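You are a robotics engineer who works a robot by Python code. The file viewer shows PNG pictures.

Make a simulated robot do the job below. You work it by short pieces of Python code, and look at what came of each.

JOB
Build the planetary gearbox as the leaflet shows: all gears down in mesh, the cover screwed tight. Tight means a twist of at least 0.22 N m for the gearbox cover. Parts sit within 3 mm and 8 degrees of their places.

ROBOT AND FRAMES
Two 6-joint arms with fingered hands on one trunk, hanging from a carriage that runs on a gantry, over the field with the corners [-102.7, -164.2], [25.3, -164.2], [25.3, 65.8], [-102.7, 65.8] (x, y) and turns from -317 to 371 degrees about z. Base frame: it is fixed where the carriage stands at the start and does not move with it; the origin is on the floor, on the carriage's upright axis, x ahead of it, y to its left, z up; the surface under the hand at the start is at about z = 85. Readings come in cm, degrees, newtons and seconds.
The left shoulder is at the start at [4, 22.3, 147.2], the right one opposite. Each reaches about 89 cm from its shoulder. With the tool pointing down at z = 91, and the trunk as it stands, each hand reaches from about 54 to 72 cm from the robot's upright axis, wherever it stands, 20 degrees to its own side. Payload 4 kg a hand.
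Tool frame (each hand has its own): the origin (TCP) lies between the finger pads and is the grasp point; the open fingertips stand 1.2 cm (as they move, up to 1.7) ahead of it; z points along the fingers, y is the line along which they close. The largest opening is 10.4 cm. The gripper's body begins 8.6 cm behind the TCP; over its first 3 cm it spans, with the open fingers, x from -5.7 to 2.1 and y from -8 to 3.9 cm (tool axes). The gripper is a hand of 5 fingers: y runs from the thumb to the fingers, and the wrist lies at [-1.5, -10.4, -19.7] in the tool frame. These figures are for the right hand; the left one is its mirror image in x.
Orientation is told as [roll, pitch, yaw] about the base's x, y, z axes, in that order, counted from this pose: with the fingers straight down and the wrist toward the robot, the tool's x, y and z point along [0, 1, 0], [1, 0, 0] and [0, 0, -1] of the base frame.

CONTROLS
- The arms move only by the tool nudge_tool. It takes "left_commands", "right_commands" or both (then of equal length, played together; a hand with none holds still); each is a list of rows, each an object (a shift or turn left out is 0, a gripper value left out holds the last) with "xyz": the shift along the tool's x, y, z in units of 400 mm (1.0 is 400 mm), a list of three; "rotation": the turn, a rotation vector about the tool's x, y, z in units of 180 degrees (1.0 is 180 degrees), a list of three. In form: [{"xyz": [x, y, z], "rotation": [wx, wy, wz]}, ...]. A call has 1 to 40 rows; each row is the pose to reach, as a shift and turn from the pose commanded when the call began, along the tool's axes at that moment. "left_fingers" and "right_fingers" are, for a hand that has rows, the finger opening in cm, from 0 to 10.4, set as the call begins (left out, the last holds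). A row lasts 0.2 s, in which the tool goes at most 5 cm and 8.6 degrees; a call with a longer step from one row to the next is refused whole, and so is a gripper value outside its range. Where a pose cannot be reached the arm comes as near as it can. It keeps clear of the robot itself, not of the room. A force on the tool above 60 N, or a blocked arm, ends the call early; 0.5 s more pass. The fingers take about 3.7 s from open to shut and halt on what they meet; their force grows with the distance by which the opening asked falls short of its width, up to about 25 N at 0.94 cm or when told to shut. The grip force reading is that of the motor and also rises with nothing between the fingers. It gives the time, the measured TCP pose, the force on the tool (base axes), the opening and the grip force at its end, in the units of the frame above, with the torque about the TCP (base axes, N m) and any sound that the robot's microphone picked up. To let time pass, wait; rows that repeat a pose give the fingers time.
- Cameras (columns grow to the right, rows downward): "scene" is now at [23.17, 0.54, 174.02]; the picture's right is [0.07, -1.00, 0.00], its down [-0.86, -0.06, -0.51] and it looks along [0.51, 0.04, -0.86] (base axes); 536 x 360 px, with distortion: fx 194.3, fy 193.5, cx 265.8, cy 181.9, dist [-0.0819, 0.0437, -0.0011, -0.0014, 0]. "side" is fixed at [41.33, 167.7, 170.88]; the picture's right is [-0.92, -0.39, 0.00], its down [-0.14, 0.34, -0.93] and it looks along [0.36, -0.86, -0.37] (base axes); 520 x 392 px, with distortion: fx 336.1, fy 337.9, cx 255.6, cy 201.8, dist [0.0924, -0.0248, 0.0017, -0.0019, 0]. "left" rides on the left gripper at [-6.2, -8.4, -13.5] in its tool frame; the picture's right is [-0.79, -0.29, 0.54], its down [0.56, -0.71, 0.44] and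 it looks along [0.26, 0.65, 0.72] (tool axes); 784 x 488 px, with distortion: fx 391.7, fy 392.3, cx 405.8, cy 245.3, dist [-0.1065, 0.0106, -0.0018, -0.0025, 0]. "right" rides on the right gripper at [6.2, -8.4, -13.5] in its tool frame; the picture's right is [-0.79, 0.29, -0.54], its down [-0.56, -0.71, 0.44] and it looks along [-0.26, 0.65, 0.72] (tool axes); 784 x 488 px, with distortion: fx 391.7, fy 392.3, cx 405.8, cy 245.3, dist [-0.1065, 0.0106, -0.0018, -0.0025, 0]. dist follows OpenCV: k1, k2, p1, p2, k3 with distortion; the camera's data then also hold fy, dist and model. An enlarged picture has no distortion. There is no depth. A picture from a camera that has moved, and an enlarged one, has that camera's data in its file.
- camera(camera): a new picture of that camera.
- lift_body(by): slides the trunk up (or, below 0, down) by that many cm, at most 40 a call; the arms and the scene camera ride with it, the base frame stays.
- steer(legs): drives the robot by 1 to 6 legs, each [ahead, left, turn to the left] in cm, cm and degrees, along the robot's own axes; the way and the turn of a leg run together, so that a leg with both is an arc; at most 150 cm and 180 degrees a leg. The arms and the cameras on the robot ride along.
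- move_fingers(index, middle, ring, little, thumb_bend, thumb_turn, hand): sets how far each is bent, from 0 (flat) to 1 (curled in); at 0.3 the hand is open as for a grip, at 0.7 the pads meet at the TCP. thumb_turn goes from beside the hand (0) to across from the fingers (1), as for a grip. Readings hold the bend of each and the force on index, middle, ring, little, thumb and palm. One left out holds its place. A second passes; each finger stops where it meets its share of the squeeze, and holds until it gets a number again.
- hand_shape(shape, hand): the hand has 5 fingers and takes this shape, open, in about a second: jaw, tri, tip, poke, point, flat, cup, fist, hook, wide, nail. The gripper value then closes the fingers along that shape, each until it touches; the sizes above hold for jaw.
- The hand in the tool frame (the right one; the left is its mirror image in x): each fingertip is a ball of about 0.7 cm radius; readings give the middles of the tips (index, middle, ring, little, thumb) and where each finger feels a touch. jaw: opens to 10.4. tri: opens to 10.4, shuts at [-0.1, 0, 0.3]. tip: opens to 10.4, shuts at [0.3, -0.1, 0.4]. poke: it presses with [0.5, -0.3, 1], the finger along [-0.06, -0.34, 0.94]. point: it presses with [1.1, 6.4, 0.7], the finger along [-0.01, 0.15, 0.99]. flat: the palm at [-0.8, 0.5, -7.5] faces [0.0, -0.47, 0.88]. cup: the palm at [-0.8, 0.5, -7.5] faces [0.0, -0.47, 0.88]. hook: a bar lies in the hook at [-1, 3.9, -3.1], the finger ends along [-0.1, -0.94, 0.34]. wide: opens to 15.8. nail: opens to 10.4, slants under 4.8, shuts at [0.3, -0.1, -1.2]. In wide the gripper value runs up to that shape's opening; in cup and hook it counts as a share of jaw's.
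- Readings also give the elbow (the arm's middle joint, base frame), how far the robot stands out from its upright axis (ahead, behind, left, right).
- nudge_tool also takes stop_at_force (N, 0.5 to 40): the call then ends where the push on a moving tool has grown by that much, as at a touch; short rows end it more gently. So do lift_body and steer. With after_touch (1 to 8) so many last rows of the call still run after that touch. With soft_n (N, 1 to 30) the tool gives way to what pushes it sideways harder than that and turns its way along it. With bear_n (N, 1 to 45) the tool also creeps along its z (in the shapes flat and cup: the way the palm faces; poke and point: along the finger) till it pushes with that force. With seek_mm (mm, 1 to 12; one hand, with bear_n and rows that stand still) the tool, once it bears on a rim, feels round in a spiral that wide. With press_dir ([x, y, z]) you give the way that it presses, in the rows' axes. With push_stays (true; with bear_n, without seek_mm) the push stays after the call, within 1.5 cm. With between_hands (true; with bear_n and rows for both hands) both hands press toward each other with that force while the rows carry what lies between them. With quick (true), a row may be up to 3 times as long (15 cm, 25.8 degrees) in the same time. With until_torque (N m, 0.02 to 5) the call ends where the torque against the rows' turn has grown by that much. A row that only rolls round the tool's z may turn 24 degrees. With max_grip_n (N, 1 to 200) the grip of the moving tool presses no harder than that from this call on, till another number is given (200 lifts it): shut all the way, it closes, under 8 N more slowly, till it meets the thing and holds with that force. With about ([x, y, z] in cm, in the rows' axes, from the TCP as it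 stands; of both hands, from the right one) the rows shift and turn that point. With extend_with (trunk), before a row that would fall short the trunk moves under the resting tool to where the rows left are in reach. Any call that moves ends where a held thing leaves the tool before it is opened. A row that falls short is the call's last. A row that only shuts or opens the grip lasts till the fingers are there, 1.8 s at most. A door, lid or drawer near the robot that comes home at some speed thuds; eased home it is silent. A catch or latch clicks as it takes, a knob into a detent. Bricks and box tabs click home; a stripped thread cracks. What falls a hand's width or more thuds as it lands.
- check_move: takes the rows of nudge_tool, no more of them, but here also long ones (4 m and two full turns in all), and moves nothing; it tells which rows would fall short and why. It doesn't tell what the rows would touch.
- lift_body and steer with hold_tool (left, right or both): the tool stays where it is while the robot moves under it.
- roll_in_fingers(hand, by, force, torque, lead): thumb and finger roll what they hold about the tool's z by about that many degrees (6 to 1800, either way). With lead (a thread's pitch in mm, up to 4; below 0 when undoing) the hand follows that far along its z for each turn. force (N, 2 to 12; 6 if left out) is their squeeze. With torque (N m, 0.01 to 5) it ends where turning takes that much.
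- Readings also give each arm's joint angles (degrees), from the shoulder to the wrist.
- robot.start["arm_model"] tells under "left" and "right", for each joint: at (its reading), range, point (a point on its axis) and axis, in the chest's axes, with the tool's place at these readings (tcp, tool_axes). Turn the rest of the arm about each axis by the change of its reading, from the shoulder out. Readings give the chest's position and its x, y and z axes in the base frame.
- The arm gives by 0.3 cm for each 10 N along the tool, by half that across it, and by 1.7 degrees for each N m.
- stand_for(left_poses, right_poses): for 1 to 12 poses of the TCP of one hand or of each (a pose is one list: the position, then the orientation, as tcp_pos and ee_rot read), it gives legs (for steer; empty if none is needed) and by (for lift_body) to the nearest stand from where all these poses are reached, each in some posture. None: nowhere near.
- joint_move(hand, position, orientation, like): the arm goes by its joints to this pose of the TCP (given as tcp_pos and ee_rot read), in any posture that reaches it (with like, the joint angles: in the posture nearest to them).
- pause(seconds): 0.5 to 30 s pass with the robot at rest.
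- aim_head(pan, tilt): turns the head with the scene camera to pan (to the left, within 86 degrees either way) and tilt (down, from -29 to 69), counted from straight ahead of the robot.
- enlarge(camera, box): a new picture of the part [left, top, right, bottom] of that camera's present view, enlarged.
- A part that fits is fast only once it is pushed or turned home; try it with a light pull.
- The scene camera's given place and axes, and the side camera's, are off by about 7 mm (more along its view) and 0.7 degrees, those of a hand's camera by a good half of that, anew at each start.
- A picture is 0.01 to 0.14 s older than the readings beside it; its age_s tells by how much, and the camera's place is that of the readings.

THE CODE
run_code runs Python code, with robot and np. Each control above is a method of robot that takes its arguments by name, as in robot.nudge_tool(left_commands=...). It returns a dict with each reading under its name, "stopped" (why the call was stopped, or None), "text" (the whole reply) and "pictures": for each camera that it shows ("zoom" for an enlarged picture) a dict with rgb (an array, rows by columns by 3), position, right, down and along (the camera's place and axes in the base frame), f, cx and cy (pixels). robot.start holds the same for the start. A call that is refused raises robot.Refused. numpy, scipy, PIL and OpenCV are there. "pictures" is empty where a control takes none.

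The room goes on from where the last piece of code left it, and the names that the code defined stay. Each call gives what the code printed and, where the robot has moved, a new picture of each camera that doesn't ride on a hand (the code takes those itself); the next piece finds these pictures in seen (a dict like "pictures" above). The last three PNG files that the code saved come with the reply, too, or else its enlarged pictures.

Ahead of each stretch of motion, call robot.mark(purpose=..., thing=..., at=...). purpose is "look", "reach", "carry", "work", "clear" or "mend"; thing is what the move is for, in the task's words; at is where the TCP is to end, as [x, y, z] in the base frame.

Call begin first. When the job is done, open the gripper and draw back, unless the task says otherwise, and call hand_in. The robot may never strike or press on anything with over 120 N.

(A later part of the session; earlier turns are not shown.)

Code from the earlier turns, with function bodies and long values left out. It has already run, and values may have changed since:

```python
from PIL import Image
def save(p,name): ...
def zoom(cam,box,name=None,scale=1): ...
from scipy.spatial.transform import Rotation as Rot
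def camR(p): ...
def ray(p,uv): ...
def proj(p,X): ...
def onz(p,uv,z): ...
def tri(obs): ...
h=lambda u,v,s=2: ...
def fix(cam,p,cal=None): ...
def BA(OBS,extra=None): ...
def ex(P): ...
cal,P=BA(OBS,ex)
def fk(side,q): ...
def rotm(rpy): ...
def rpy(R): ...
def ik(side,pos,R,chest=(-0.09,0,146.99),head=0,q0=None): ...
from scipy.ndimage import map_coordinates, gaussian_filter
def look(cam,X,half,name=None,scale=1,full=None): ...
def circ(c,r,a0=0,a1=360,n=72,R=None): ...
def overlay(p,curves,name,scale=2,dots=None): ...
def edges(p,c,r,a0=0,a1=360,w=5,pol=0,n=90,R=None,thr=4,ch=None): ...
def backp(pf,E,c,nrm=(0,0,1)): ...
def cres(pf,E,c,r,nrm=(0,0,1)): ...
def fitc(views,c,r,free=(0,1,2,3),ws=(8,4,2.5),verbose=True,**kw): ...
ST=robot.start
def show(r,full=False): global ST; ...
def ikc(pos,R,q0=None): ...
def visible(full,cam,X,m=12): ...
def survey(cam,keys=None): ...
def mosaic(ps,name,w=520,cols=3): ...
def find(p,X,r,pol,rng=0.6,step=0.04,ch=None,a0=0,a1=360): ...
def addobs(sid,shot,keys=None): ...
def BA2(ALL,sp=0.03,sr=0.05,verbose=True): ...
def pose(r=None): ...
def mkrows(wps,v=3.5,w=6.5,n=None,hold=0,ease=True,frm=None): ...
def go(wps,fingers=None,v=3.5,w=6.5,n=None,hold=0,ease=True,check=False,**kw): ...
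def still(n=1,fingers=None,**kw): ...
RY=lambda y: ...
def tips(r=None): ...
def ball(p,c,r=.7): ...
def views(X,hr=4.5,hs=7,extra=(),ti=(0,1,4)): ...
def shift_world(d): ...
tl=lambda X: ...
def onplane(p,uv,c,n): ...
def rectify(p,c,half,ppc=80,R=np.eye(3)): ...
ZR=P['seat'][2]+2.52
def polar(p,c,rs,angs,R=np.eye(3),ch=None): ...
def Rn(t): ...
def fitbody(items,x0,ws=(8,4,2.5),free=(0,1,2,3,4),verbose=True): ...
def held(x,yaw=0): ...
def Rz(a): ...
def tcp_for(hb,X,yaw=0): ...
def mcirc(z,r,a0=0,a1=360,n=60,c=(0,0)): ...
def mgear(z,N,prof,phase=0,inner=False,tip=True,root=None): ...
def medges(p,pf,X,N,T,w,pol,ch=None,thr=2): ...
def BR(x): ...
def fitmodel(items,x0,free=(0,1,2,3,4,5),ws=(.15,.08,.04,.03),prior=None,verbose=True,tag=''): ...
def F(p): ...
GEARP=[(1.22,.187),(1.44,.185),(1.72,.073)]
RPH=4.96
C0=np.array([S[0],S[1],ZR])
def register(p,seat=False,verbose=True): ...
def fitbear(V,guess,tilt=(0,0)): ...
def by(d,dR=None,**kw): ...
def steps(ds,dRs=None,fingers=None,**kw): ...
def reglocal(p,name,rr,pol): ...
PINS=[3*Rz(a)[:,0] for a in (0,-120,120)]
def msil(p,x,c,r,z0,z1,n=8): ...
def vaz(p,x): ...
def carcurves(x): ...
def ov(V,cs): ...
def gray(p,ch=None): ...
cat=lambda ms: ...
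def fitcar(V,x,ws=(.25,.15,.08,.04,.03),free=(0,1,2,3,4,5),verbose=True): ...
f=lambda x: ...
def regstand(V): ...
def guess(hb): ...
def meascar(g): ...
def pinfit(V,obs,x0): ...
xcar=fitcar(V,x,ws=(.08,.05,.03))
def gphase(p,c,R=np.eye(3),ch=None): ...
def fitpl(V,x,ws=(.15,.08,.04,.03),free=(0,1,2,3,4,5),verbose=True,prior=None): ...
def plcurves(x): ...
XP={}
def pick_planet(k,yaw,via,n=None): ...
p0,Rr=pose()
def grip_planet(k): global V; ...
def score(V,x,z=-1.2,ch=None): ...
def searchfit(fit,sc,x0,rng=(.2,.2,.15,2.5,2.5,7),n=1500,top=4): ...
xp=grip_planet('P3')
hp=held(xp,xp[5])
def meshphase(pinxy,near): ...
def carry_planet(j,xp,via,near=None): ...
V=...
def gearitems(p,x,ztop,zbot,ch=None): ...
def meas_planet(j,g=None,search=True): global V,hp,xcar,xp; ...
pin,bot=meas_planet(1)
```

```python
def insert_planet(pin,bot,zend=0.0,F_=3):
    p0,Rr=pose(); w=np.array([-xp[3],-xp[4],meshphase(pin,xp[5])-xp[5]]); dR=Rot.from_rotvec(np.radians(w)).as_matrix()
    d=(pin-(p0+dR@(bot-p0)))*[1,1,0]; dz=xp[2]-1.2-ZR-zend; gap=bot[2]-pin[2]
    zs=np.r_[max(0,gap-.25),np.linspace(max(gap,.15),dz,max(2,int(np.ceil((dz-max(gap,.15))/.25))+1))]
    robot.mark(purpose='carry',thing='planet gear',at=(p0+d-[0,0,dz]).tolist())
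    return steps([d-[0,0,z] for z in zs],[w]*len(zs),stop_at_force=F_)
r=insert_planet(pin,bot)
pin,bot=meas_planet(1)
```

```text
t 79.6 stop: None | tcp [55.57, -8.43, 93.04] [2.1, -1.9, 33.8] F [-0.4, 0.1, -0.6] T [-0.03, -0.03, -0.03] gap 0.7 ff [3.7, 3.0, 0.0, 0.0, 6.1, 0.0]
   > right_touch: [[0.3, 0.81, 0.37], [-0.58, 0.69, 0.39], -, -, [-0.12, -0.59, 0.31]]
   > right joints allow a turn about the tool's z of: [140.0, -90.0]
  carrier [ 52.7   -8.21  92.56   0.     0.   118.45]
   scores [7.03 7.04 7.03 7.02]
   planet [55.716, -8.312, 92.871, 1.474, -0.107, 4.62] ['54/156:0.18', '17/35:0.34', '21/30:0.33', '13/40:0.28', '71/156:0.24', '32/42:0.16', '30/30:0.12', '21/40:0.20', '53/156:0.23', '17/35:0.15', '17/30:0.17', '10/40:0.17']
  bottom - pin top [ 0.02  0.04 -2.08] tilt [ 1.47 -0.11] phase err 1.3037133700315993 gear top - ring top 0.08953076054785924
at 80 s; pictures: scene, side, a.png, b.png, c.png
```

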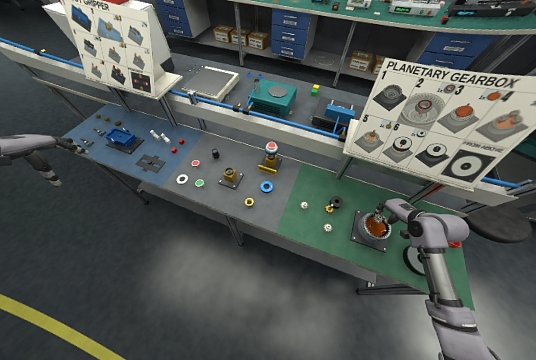

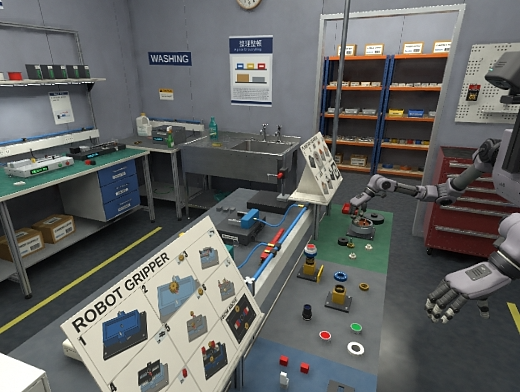

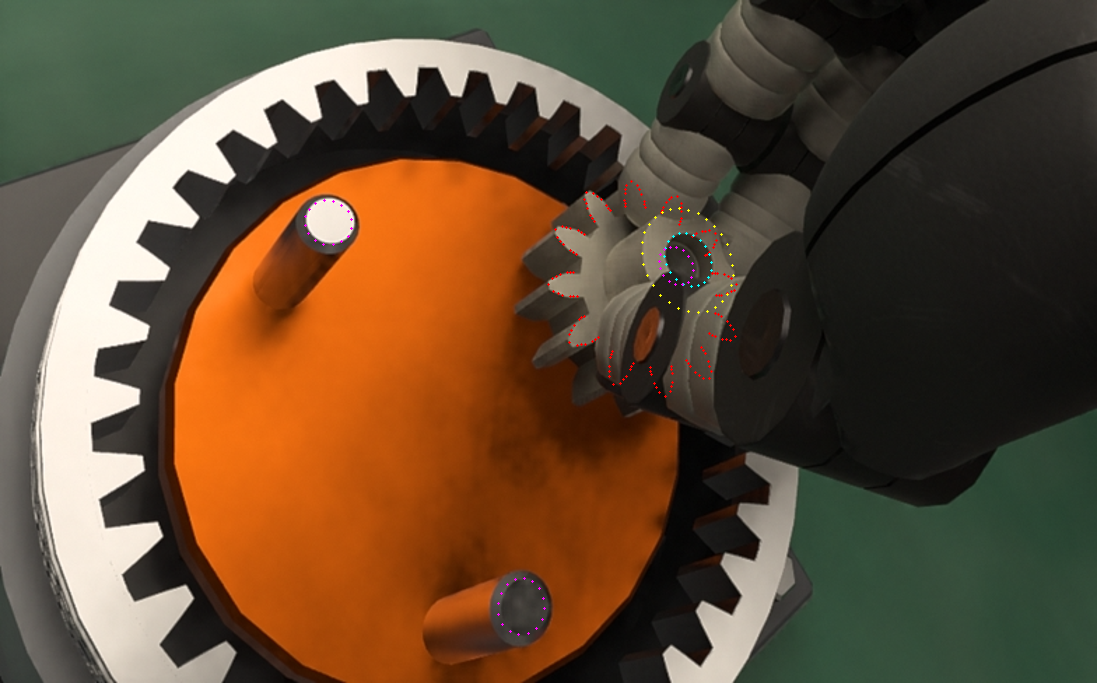

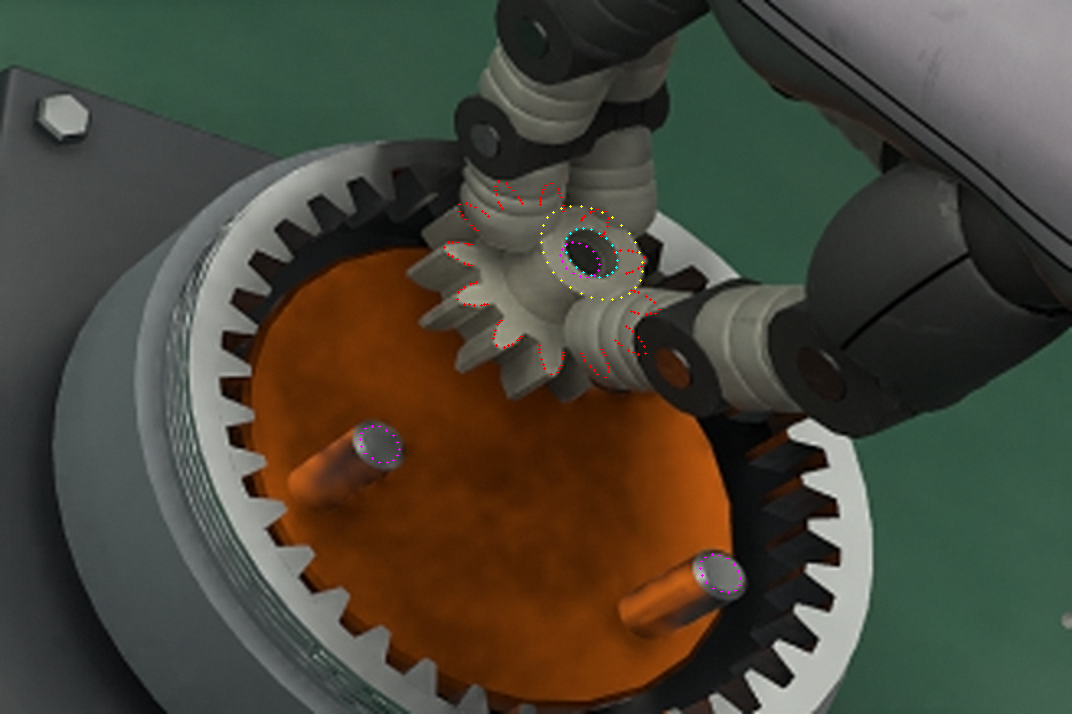

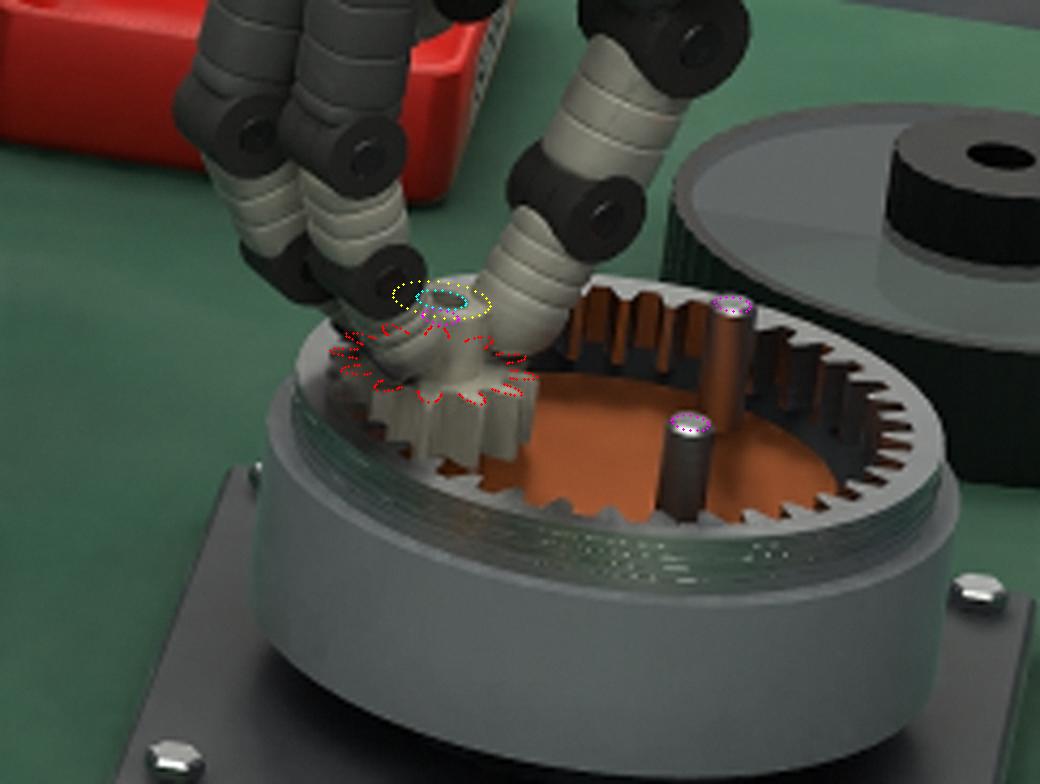

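```python
robot.mark(purpose='clear',thing='planet gear',at=(pose()[0]+[0,0,2.2]).tolist())
r=still(1,fingers=2.2)
p0,Rr=pose()
r=pick_planet('P2',24,[(p0+[0,0,2.2],None),([50.5,1.5,94.5],RY(27))])
xp=grip_planet('P2'); hp=held(xp,xp[5])
if min(np.array(ST['right_finger forces'])[[0,1,4]])>1.5 and np.hypot(*xp[3:5])<6:
    r=carry_planet(2,xp,lambda p0,t,R:[(np.r_[(p0*.68+t*.32)[:2],95.5],Rz(-6)@R),(t+(p0-t)*[.15,.15,0]+[0,0,.8],R)])
    pin,bot=meas_planet(2)
```

```text
t 81.1 stop: None | tcp [55.59, -8.44, 93.06] [2.0, -1.8, 33.9] F [1.1, -0.6, -0.8] T [-0.01, 0.04, -0.01] gap 2.11 ff [0.0, 0.0, 0.0, 0.1, 0.0, 0.1]
   > right_mean force: [0.09, 0.11, 0.08]
   > right joints allow a turn about the tool's z of: [140.0, -90.0]
every row is in reach
t 83.6 stop: None | tcp [47.24, 8.55, 89.61] [0.2, 0.0, 24.1] F [-0.4, -0.2, -0.1] T [0.01, 0.01, 0.0] gap 2.78 ff [0.1, 0.0, 0.0, 0.0, 0.0, 0.0]
   > right joints allow a turn about the tool's z of: [20.0, -100.0]
hand offset [-0.14  0.1   0.  ]
t 84.9 stop: None | tcp [47.25, 8.53, 87.41] [-0.2, 0.0, 24.2] F [0.8, -0.1, 0.2] T [-0.03, -0.01, -0.01] gap 2.78 ff [0.0, 0.1, 0.0, 0.1, 0.1, 0.0]
   > right joints allow a turn about the tool's z of: [20.0, -100.0]
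shifts [array([0.03, 0.09, 0.07]), array([0.03, 0.05, 0.01]), array([0.  , 0.02, 0.01])]
t 86.4 stop: None | tcp [47.23, 8.56, 87.41] [-0.2, 0.0, 24.2] F [0.6, 0.1, 0.1] T [0.0, 0.01, -0.02] gap 1.04 ff [3.0, 2.0, 0.0, 0.0, 5.4, 0.0]
   > right_mean force: [-0.06, -0.09, 0.4]
   > right_touch: [[0.42, 0.77, 0.43], [-0.51, 0.89, 0.36], -, -, [-0.16, -0.72, 0.39]]
   > right joints allow a turn about the tool's z of: [20.0, -100.0]
[[0.73, 1.23, 0.3], [-0.98, 1.27, 0.38], [-2.62, -0.69, -5.96], [-4.22, -0.92, -6.59], [-0.01, -1.07, 0.29]]
   scores [5.81 5.81 5.81 5.81]
   planet [47.36, 8.567, 87.46, 0.313, 0.028, -8.384] ['51/156:0.31', '32/35:0.14', '25/30:0.22', '20/40:0.18', '37/156:0.35', '21/42:0.40', '22/30:0.18', '14/40:0.34', '53/156:0.19', '39/45:0.21', '28/30:0.36', '19/40:0.28']
[ 51.13 -10.77  92.56] 0.8149677837855958 [ 51.   -10.79  95.56] [-0.5  0.1 33.4]
t 89.5 stop: None | tcp [50.81, -10.98, 95.53] [-0.3, 0.2, 32.9] F [0.7, 0.6, 0.2] T [0.02, 0.01, 0.01] gap 0.9 ff [3.4, 3.0, 0.0, 0.1, 6.2, 0.0]
   > right_touch: [[0.43, 0.79, 0.34], [-0.56, 0.82, 0.28], -, -, [-0.06, -0.58, 0.27]]
   > right joints allow a turn about the tool's z of: [120.0, -80.0]
  carrier [ 52.7   -8.2   92.56   0.     0.   118.59]
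   scores [5.8  5.81 5.83 5.97]
   planet [50.989, -10.852, 95.469, -1.36, -0.497, 1.185] ['52/156:0.23', '26/35:0.15', '24/30:0.46', '16/40:0.17', '58/156:0.27', '30/42:0.24', '30/30:0.15', '26/40:0.20', '49/156:0.16', '32/35:0.17', '21/30:0.24', '15/40:0.23']
  bottom - pin top [-0.13 -0.15  0.51] tilt [-1.36 -0.5 ] phase err 0.3922318490124892 gear top - ring top 2.6874105401697364
at 90 s; pictures: scene, side, a.png, b.png, c.png
```

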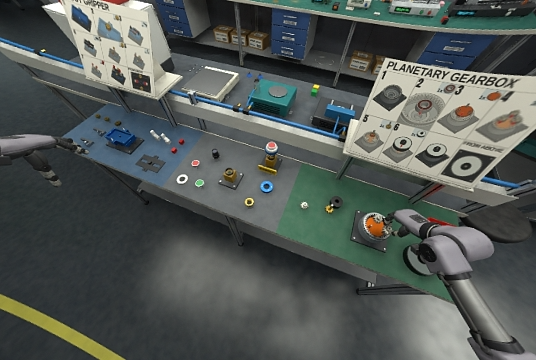

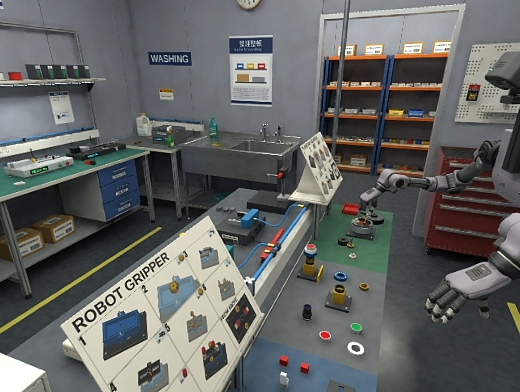

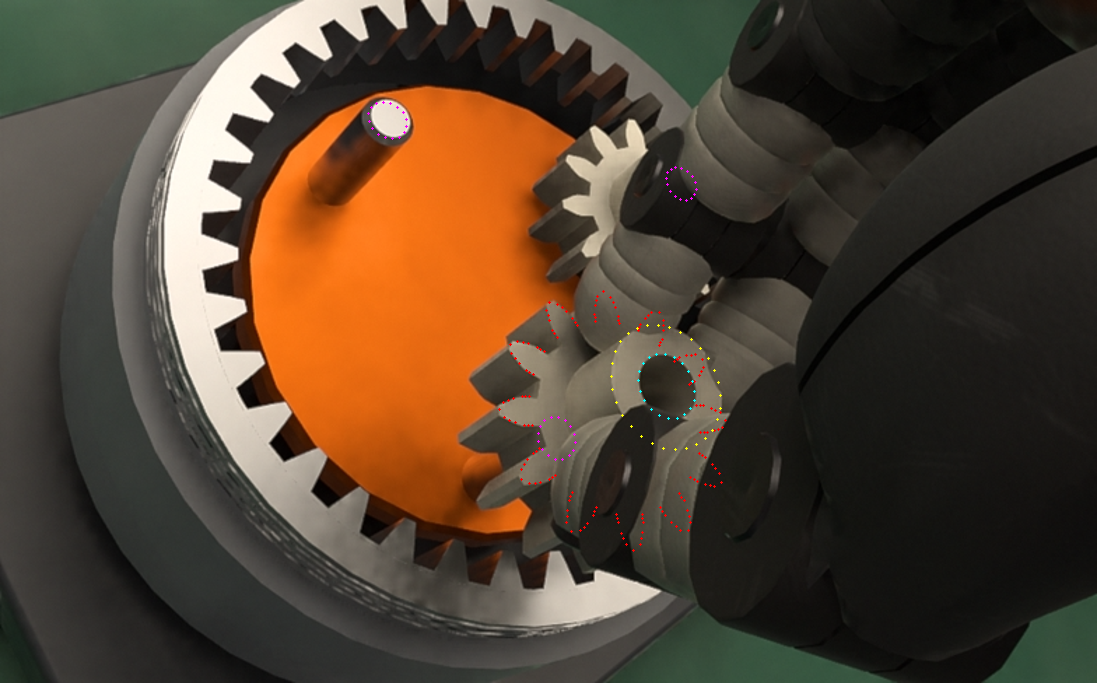

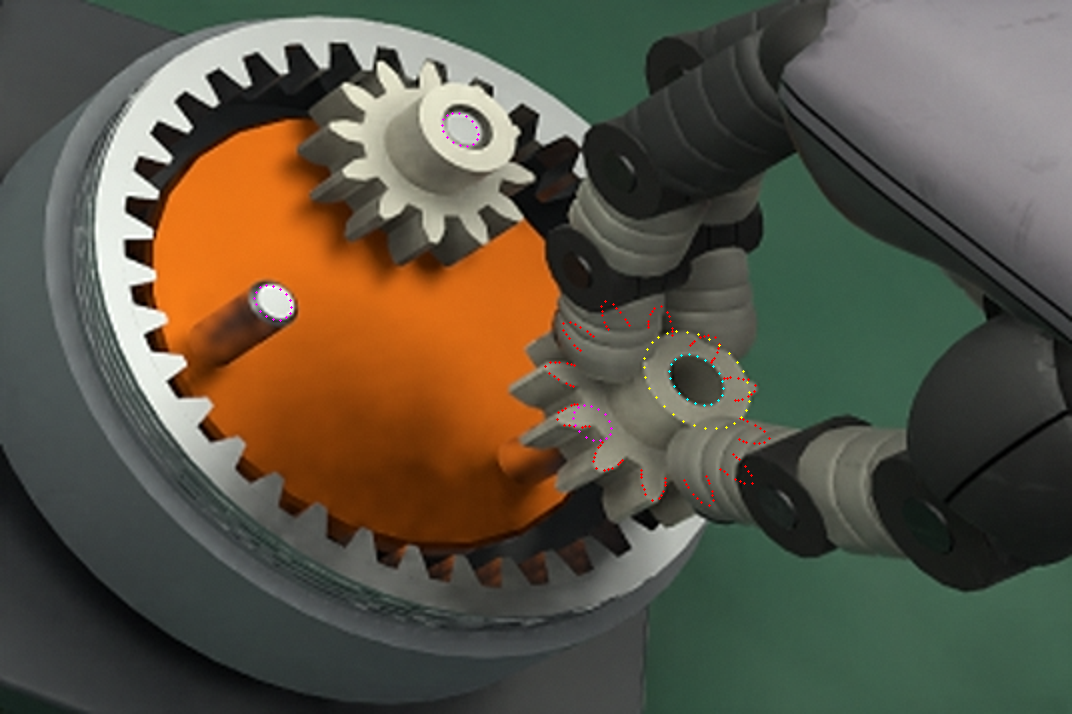

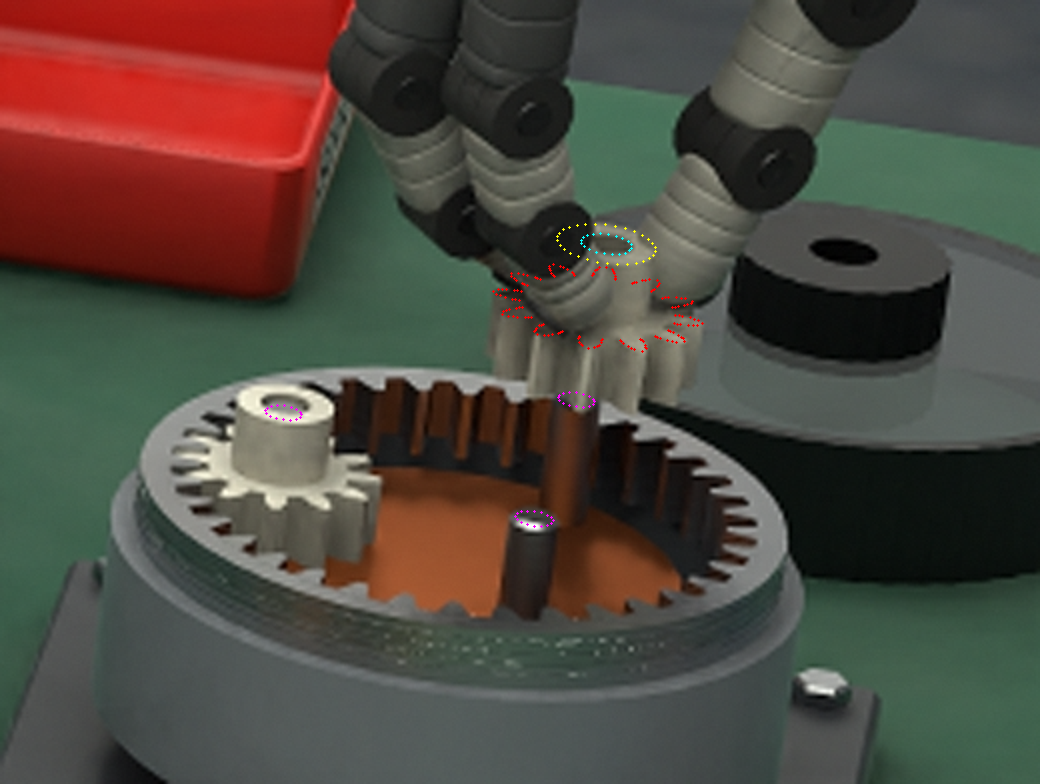

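```python
r=insert_planet(pin,bot)
pin,bot=meas_planet(2)
```

```text
t 92.1 stop: None | tcp [50.97, -10.73, 92.85] [1.0, -0.4, 32.8] F [-0.8, -0.2, 1.7] T [0.02, 0.03, 0.01] gap 0.85 ff [3.6, 2.5, 0.0, 0.0, 6.6, 0.0]
   > right_touch: [[0.24, 0.69, 0.42], [-0.58, 0.87, 0.37], -, -, [-0.08, -0.7, 0.45]]
   > right joints allow a turn about the tool's z of: [130.0, -90.0]
  carrier [ 52.71  -8.16  92.56   0.     0.   118.36]
   scores [7.32 7.54 7.32 7.31]
   planet [51.092, -10.751, 92.824, 0.707, -1.238, 2.099] ['47/156:0.27', '10/38:0.64', '22/30:0.17', '16/40:0.17', '58/156:0.16', '33/45:0.18', '30/30:0.10', '25/40:0.17', '66/156:0.21', '24/35:0.22', '19/30:0.19', '17/40:0.16']
  bottom - pin top [ 0.01 -0.01 -2.13] tilt [ 0.71 -1.24] phase err 0.3757280549139628 gear top - ring top 0.042409609907096524
at 92 s; pictures: scene, side, a.png, b.png, c.png
```

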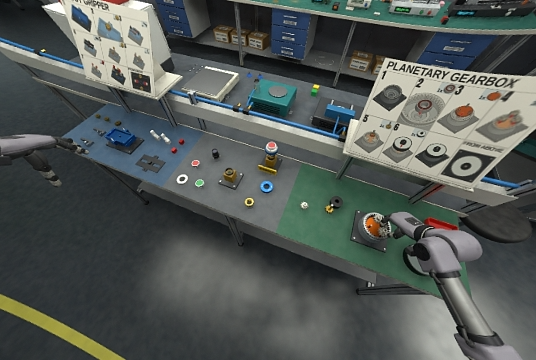

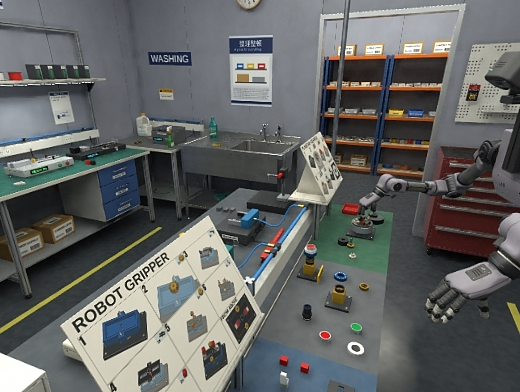

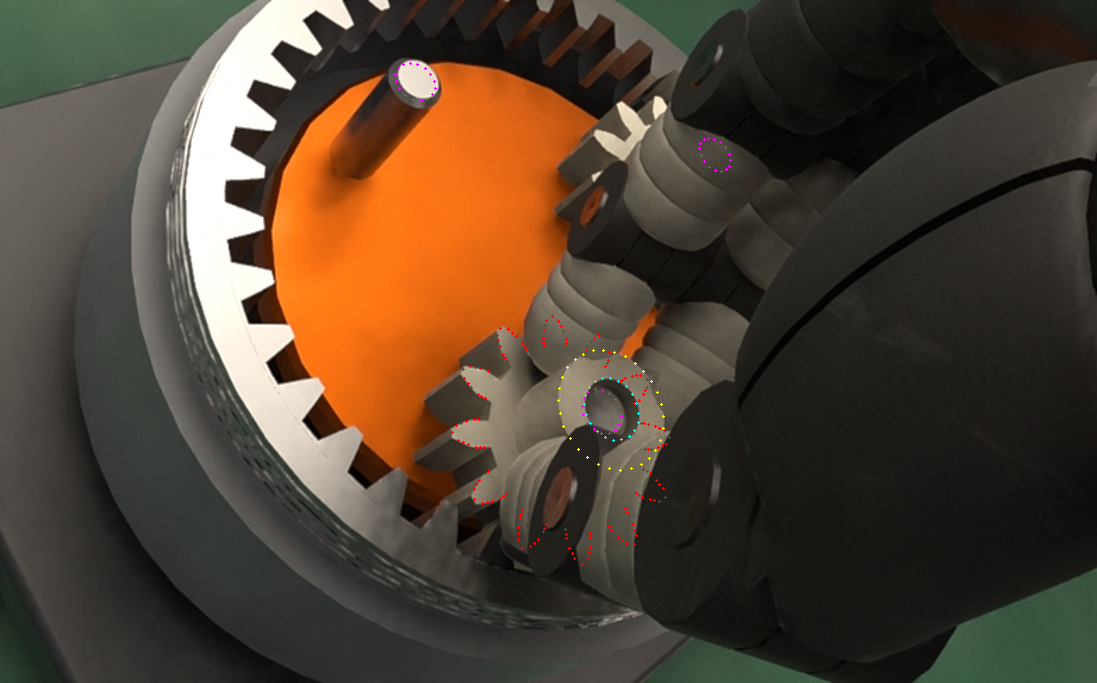

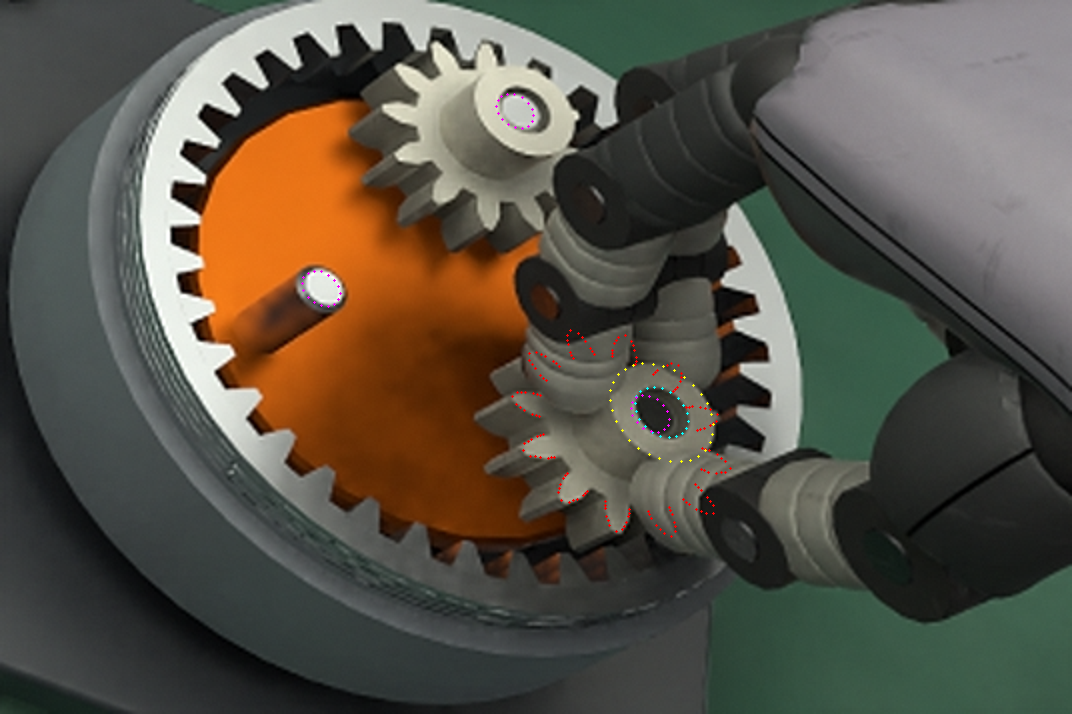

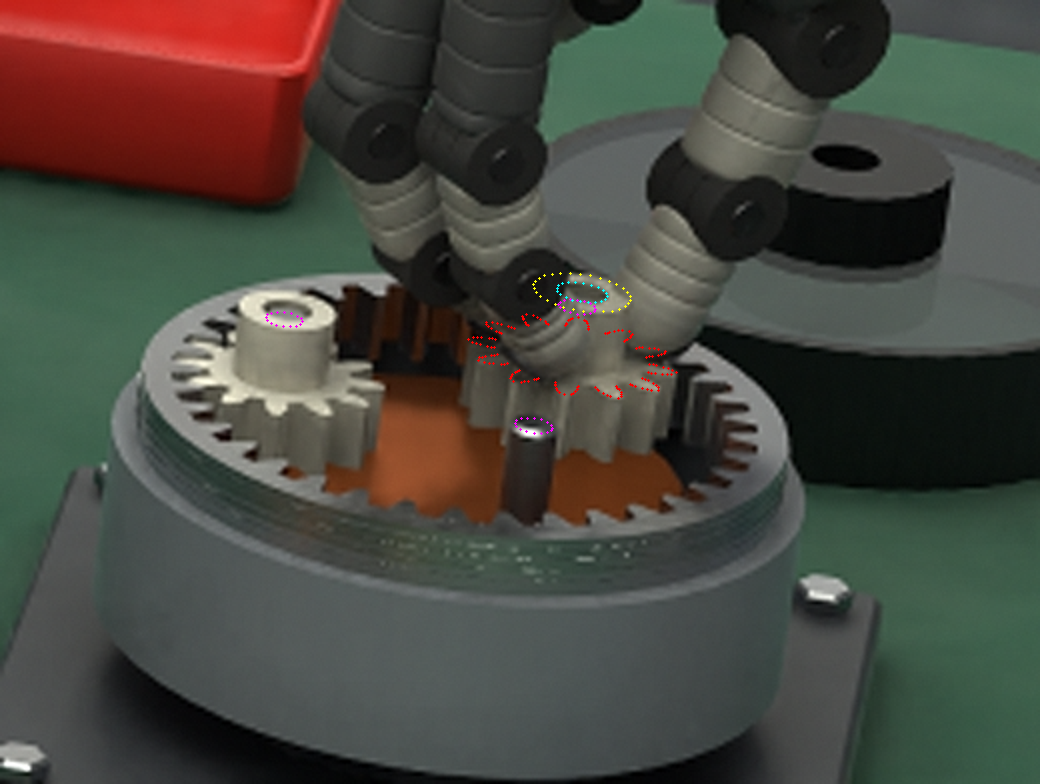

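```python
robot.mark(purpose='clear',thing='planet gear',at=(pose()[0]+[0,0,2.2]).tolist())
r=still(1,fingers=2.1)
p0,Rr=pose()
r=pick_planet('P1',32,[(p0+[0,0,2.3],None),([52,4,95.3],RY(32)),([53,16,93],RY(32))])
xp=grip_planet('P1'); hp=held(xp,xp[5])
if min(np.array(ST['right_finger forces'])[[0,1,4]])>1.5 and np.hypot(*xp[3:5])<6:
    r=carry_planet(0,xp,lambda p0,t,R:[(np.r_[(p0*.75+t*.25)[:2],94.8],R),(t+(p0-t)*[.15,.15,0]+[0,0,.8],R)])
    pin,bot=meas_planet(0)
```

```text
t 93.6 stop: None | tcp [50.94, -10.74, 92.81] [1.2, -0.3, 32.9] F [-0.1, 0.3, 0.6] T [0.0, 0.03, 0.01] gap 2.29 ff [0.0, 0.0, 0.0, 0.0, 0.9, 0.1]
   > right_mean force: [-0.08, -0.23, 0.78]
   > right_touch: [-, -, -, -, [0.24, -2.25, 1.16]]
   > right joints allow a turn about the tool's z of: [130.0, -90.0]
right hand would fall short: row 12, 13, 14, 15 (row 12: the arm would meet the robot's body; short by 0.9 cm and 0.0 degrees; the last pose is in reach with the trunk moved by 10.0 cm; with extend_with the robot looks for a place from which the rows are in reach)
Traceback (most recent call last):
  File "code62", line 4, in <module>
    r=pick_planet('P1',32,[(p0+[0,0,2.3],None),([52,4,95.3],RY(32)),([53,16,93],RY(32))])
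  File "code56", line 4, in pick_planet
    c=robot.check_move(right_commands=mkrows(wps+[(tgt,R)])); print(c['text'].split('\n')[0]); assert 'every row' in c['text']
                                                                                                      ^^^^^^^^^^^^^^^^^^^^^^^^
AssertionError
at 94 s; pictures: scene, side
```

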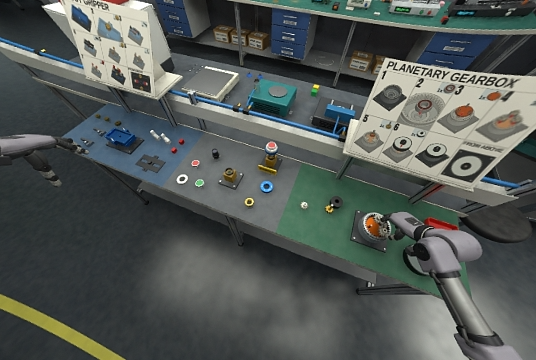

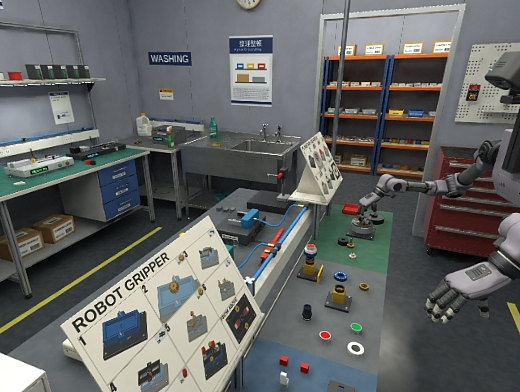

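```python
p0,Rr=pose()
for yaw in (42,48,55,62):
    R=RY(yaw); tgt=P['P1']+[0,0,-.04]
    print(yaw,robot.check_move(right_commands=mkrows([(p0+[0,0,2.3],None),([52,4,95.3],RY((yaw+33)/2)),([53,16,93],R),(tgt+[0,0.5,2.2],R),(tgt+[0,.5,0],R)]))['text'].split('\n')[0])
```

```text
42 every row is in reach
48 every row is in reach
55 every row is in reach
62 every row is in reach
at 94 s; pictures: scene, side
```

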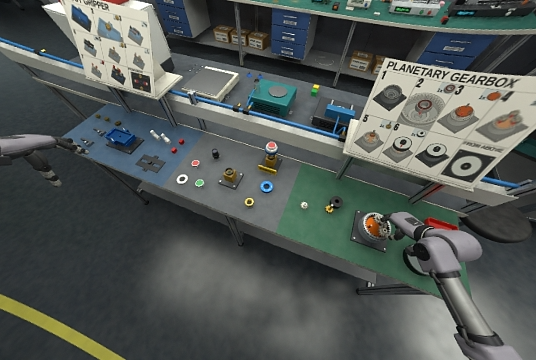

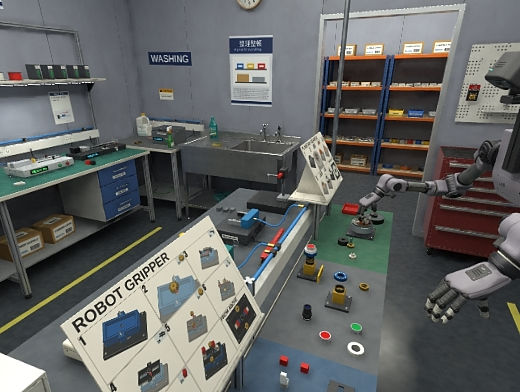

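```python
r=pick_planet('P1',45,[(p0+[0,0,2.3],None),([52,4,95.3],RY(39)),([53,16,93],RY(45))])
xp=grip_planet('P1'); hp=held(xp,xp[5])
if min(np.array(ST['right_finger forces'])[[0,1,4]])>1.5 and np.hypot(*xp[3:5])<6:
    r=carry_planet(0,xp,lambda p0,t,R:[(np.r_[(p0*.75+t*.25)[:2],94.8],R),(t+(p0-t)*[.15,.15,0]+[0,0,.8],R)])
    pin,bot=meas_planet(0)
```

```text
every row is in reach
t 96.9 stop: None | tcp [53.14, 20.11, 89.43] [-0.1, 0.2, 44.6] F [0.5, 0.5, 0.2] T [0.04, 0.0, -0.06] gap 3.01 ff [0.0, 0.0, 0.1, 0.1, 0.1, 0.1]
   > right joints allow a turn about the tool's z of: [0.0, -90.0]
hand offset [ 0.09 -0.05  0.  ]
t 98.2 stop: None | tcp [53.24, 20.58, 87.44] [0.1, 0.1, 45.2] F [-0.2, -0.8, -0.4] T [-0.03, 0.01, 0.01] gap 3.01 ff [0.1, 0.1, 0.1, 0.1, 0.0, 0.0]
   > right joints allow a turn about the tool's z of: [0.0, -80.0]
shifts [array([ 0.04,  0.25, -0.05]), array([0.03, 0.02, 0.03]), array([-0.  ,  0.01,  0.  ])]
t 99.9 stop: None | tcp [53.24, 20.59, 87.48] [0.1, 0.1, 45.2] F [-1.4, 0.9, 0.6] T [0.02, -0.02, 0.0] gap 0.7 ff [2.1, 3.3, 0.0, 0.0, 5.2, 0.1]
   > right_mean force: [-0.1, 0.06, 0.15]
   > right_touch: [[0.29, 0.64, 0.35], [-0.6, 0.68, 0.44], -, -, [0.02, -0.57, 0.3]]
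   > right joints allow a turn about the tool's z of: [0.0, -80.0]
[[0.58, 1.08, 0.4], [-0.97, 1.06, 0.4], [-2.58, -0.68, -6.02], [-4.19, -0.93, -6.48], [0.01, -1.17, 0.38]]
   scores [5.16 3.58 3.59 3.58]
   planet [53.428, 20.503, 87.497, -0.024, 1.189, -6.486] ['43/156:0.27', '30/42:0.37', '20/30:0.09', '14/40:0.26', '39/156:0.47', '24/35:0.23', '15/30:0.66', '6/40:0.88', '44/156:0.21', '35/45:0.21', '8/30:0.53', '9/40:0.32']
[51.29 -5.52 92.56] 6.226222538215183 [51.08 -5.47 95.59] [-0.73 -0.75 57.92]
t 103.6 stop: None | tcp [50.97, -5.39, 95.44] [-0.9, -1.0, 58.1] F [-0.5, 0.4, -0.8] T [0.0, 0.03, -0.02] gap 0.71 ff [3.3, 4.4, 0.0, 0.1, 7.0, 0.0]
   > right_touch: [[0.35, 0.59, 0.4], [-0.67, 0.72, 0.32], -, -, [0.07, -0.61, 0.35]]
   > right joints allow a turn about the tool's z of: [150.0, -60.0]
  carrier [ 52.68  -8.2   92.56   0.     0.   117.41]
   scores [2.97 2.99 3.29 2.97]
   planet [51.248, -5.448, 95.492, 0.545, 0.419, 8.979] ['32/156:0.21', '19/45:0.44', '7/30:0.69', '9/40:0.20', '47/156:0.25', '20/45:0.35', '7/30:0.60', '5/40:0.69', '39/156:0.26', '16/40:0.17', '5/30:0.50', '0/40:0.85']
  bottom - pin top [-0.07  0.12  0.53] tilt [0.55 0.42] phase err 2.796335346205808 gear top - ring top 2.709824537062161
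at 104 s; pictures: scene, side, a.png, b.png, c.png
```

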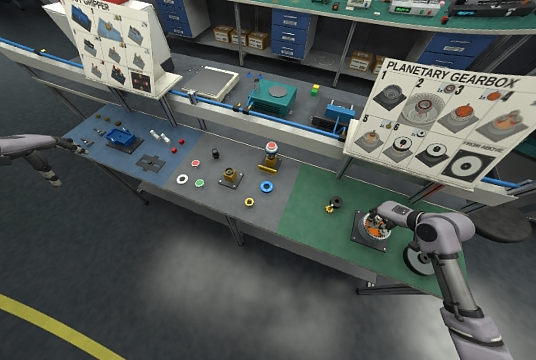

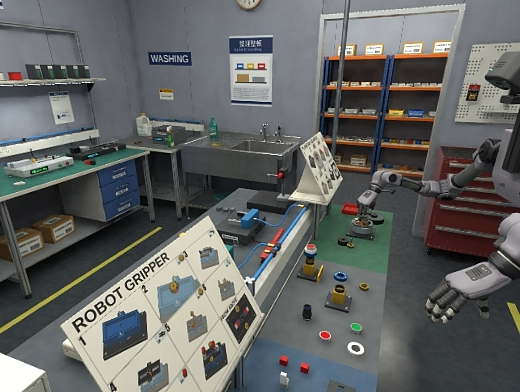

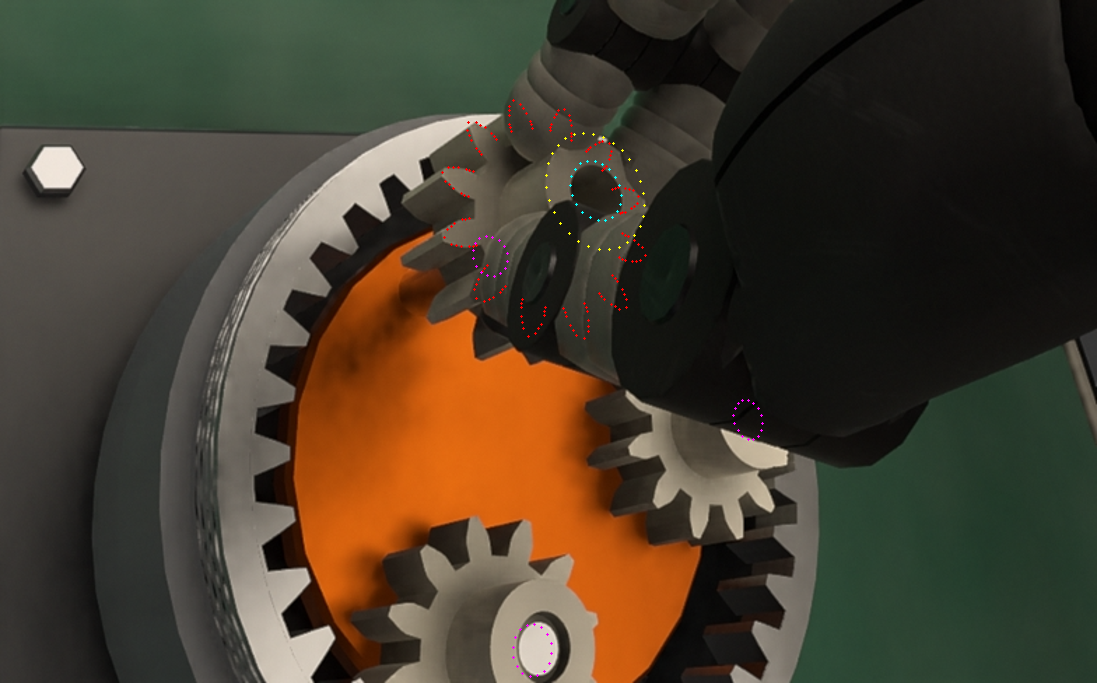

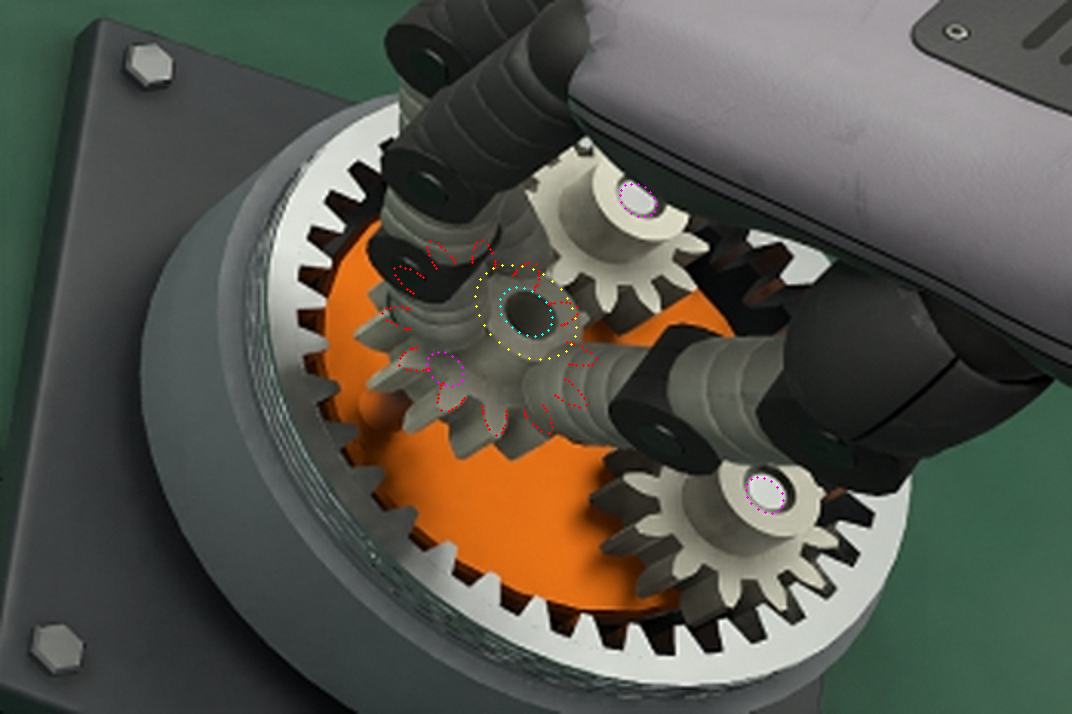

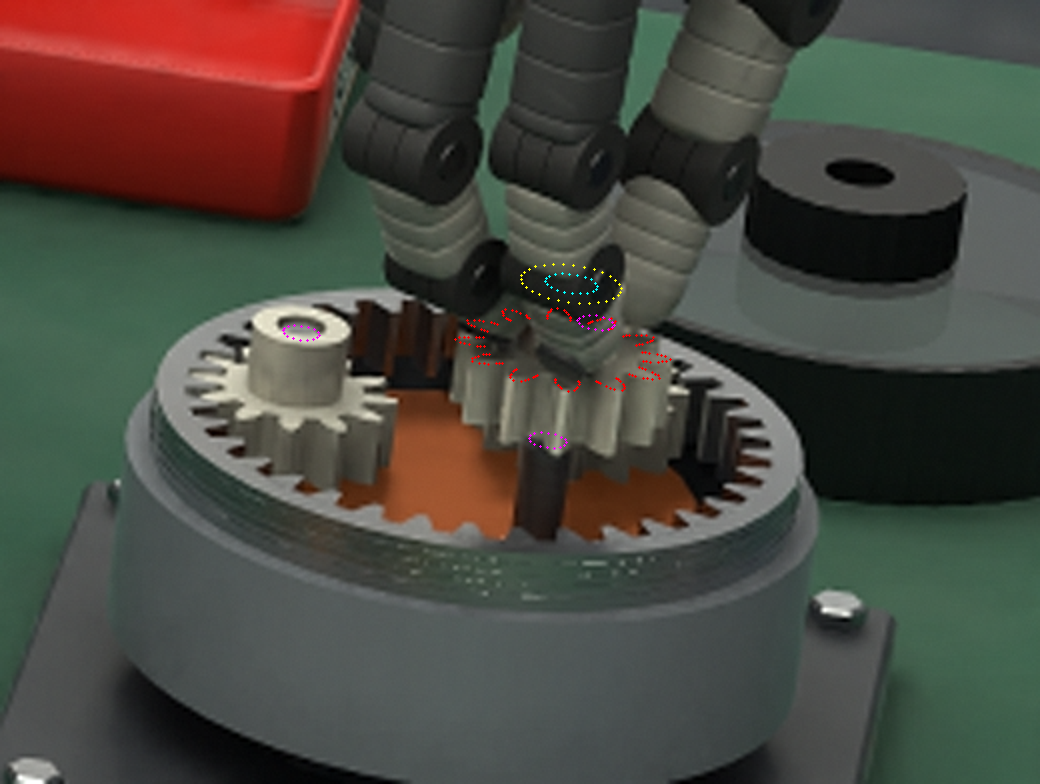

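```python
def seated(V,j,ph=4):
    pin=xcar[:3]+BR(xcar)@PINS[j]; g=np.array([pin[0],pin[1],ZR+1.14,0,0,ph])
    x=searchfit(lambda g:fitpl(V,g,verbose=False,ws=(.08,.04,.03),free=(0,1,2,5)),lambda x:score(V,x),g,rng=(.1,.1,.05,0,0,15),n=300,top=2)
    x=fitpl(V,x,ws=(.04,.03),free=(0,1,2,5),verbose=False); print('  seated',j,x,'vs pin',x[:2]-pin[:2],'top-ring',round(x[2]-1.2-ZR,3),'phase err',round(x[5]-meshphase(x,x[5]),2)); return x
xB=seated(V,1); xC=seated(V,2)
m=(xB[:2]+xC[:2])/2; u=(xB[:2]-xC[:2]); print('dist',np.linalg.norm(u)); u/=np.linalg.norm(u); pA=m+4.5*np.array([-u[1],u[0]]); print('pin A from planets',pA,'from carrier',pin)
def fitpl2(V,x,ws=(.08,.05,.03,.02),verbose=True):
    x=np.array(x,float); it=[]
    for p in V:
        az=vaz(p,x); d=Rz(az)[:,0]; a,b=gearitems(p,x,-1.2,-2.4); k=a[1][0]@d<-.5
        it+=[(p,(a[1][0][k],a[1][1][k]),0,'log'),(p,b[1],0,'log')]
        if p['cam']!='side': it+=[(p,mcirc(0,.413,n=50),1,'log')]
    return fitmodel(it,x,ws=ws,tag='planet',verbose=verbose)
_g=gray
def gray(p,ch=None):
    if ch=='log' and ('g','log') not in p: p[('g','log')]=80*np.log(gaussian_filter(p['rgb'].astype(float).mean(2),.8)+25)
    return _g(p,ch)
for t in ([0,0],[2,0],[-2,0],[0,2],[0,-2]):
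    g=xp.copy(); g[3:5]+=t; g[:3]+=BR(xp)@[0,0,-1.5]-BR(g)@[0,0,-1.5]; x=fitpl2(V,g); print(x[:3]+BR(x)@[0,0,-2.4]-pin)
def crop(p,X,half,curves,s=4):
    overlay(p,curves,'/tmp/t.png',s); u,v=(proj(F(p),X)[0]+.5)*s; pf=F(p); w=half*pf['f']/((X-pf['position'])@pf['along'])*s
    return Image.open('/tmp/t.png').crop((u-w,v-w,u+w,v+w)).point(lambda a:min(255,a*1.6))
cs=plcurves(x)+[mgear(-2.4,12,GEARP)[0]@BR(x).T+x[:3]]
mosaic([crop(p,x[:3]-[0,0,1.4],2.4,cs) for p in V],'a.png',w=600)
```

```text
scores [15.59 15.59]
  seated 1 [55.69 -8.29 92.73  0.    0.    5.42] vs pin [0.02 0.05] top-ring -0.051 phase err 2.12
   scores [10.3 10.3]
  seated 2 [ 51.13 -10.71  92.73   0.     0.     3.09] vs pin [0.07 0.02] top-ring -0.056 phase err 1.04
dist 5.16673710038494
pin A from planets [51.3  -5.53] from carrier [51.3  -5.54 92.56]
   planet [51.217, -5.513, 95.51, 0.021, -0.239, 5.937] ['34/59:0.21', '26/45:0.39', '32/50:0.12', '34/59:0.26', '37/45:0.19', '50/50:0.30', '38/61:0.26', '34/39:0.21']
[-0.07  0.03  0.55]
   planet [51.217, -5.513, 95.51, 0.009, -0.237, 5.926] ['34/59:0.21', '25/44:0.40', '32/50:0.12', '34/59:0.26', '37/45:0.18', '50/50:0.30', '38/61:0.26', '34/39:0.21']
[-0.07  0.03  0.55]
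   planet [51.217, -5.513, 95.51, 0.021, -0.203, 5.933] ['33/64:0.19', '24/42:0.37', '32/50:0.11', '39/64:0.25', '35/42:0.21', '50/50:0.29', '37/61:0.28', '33/39:0.24']
[-0.07  0.03  0.55]
   planet [51.217, -5.513, 95.511, -0.009, -0.225, 5.932] ['34/59:0.22', '27/45:0.39', '32/50:0.11', '39/63:0.24', '35/42:0.18', '50/50:0.30', '39/62:0.27', '33/35:0.22']
[-0.07  0.03  0.55]
   planet [51.217, -5.513, 95.51, 0.047, -0.22, 5.932] ['33/58:0.19', '24/42:0.37', '32/50:0.12', '34/59:0.26', '37/45:0.21', '50/50:0.29', '38/61:0.27', '35/40:0.21']
[-0.07  0.03  0.55]
at 104 s; pictures: a.png
```

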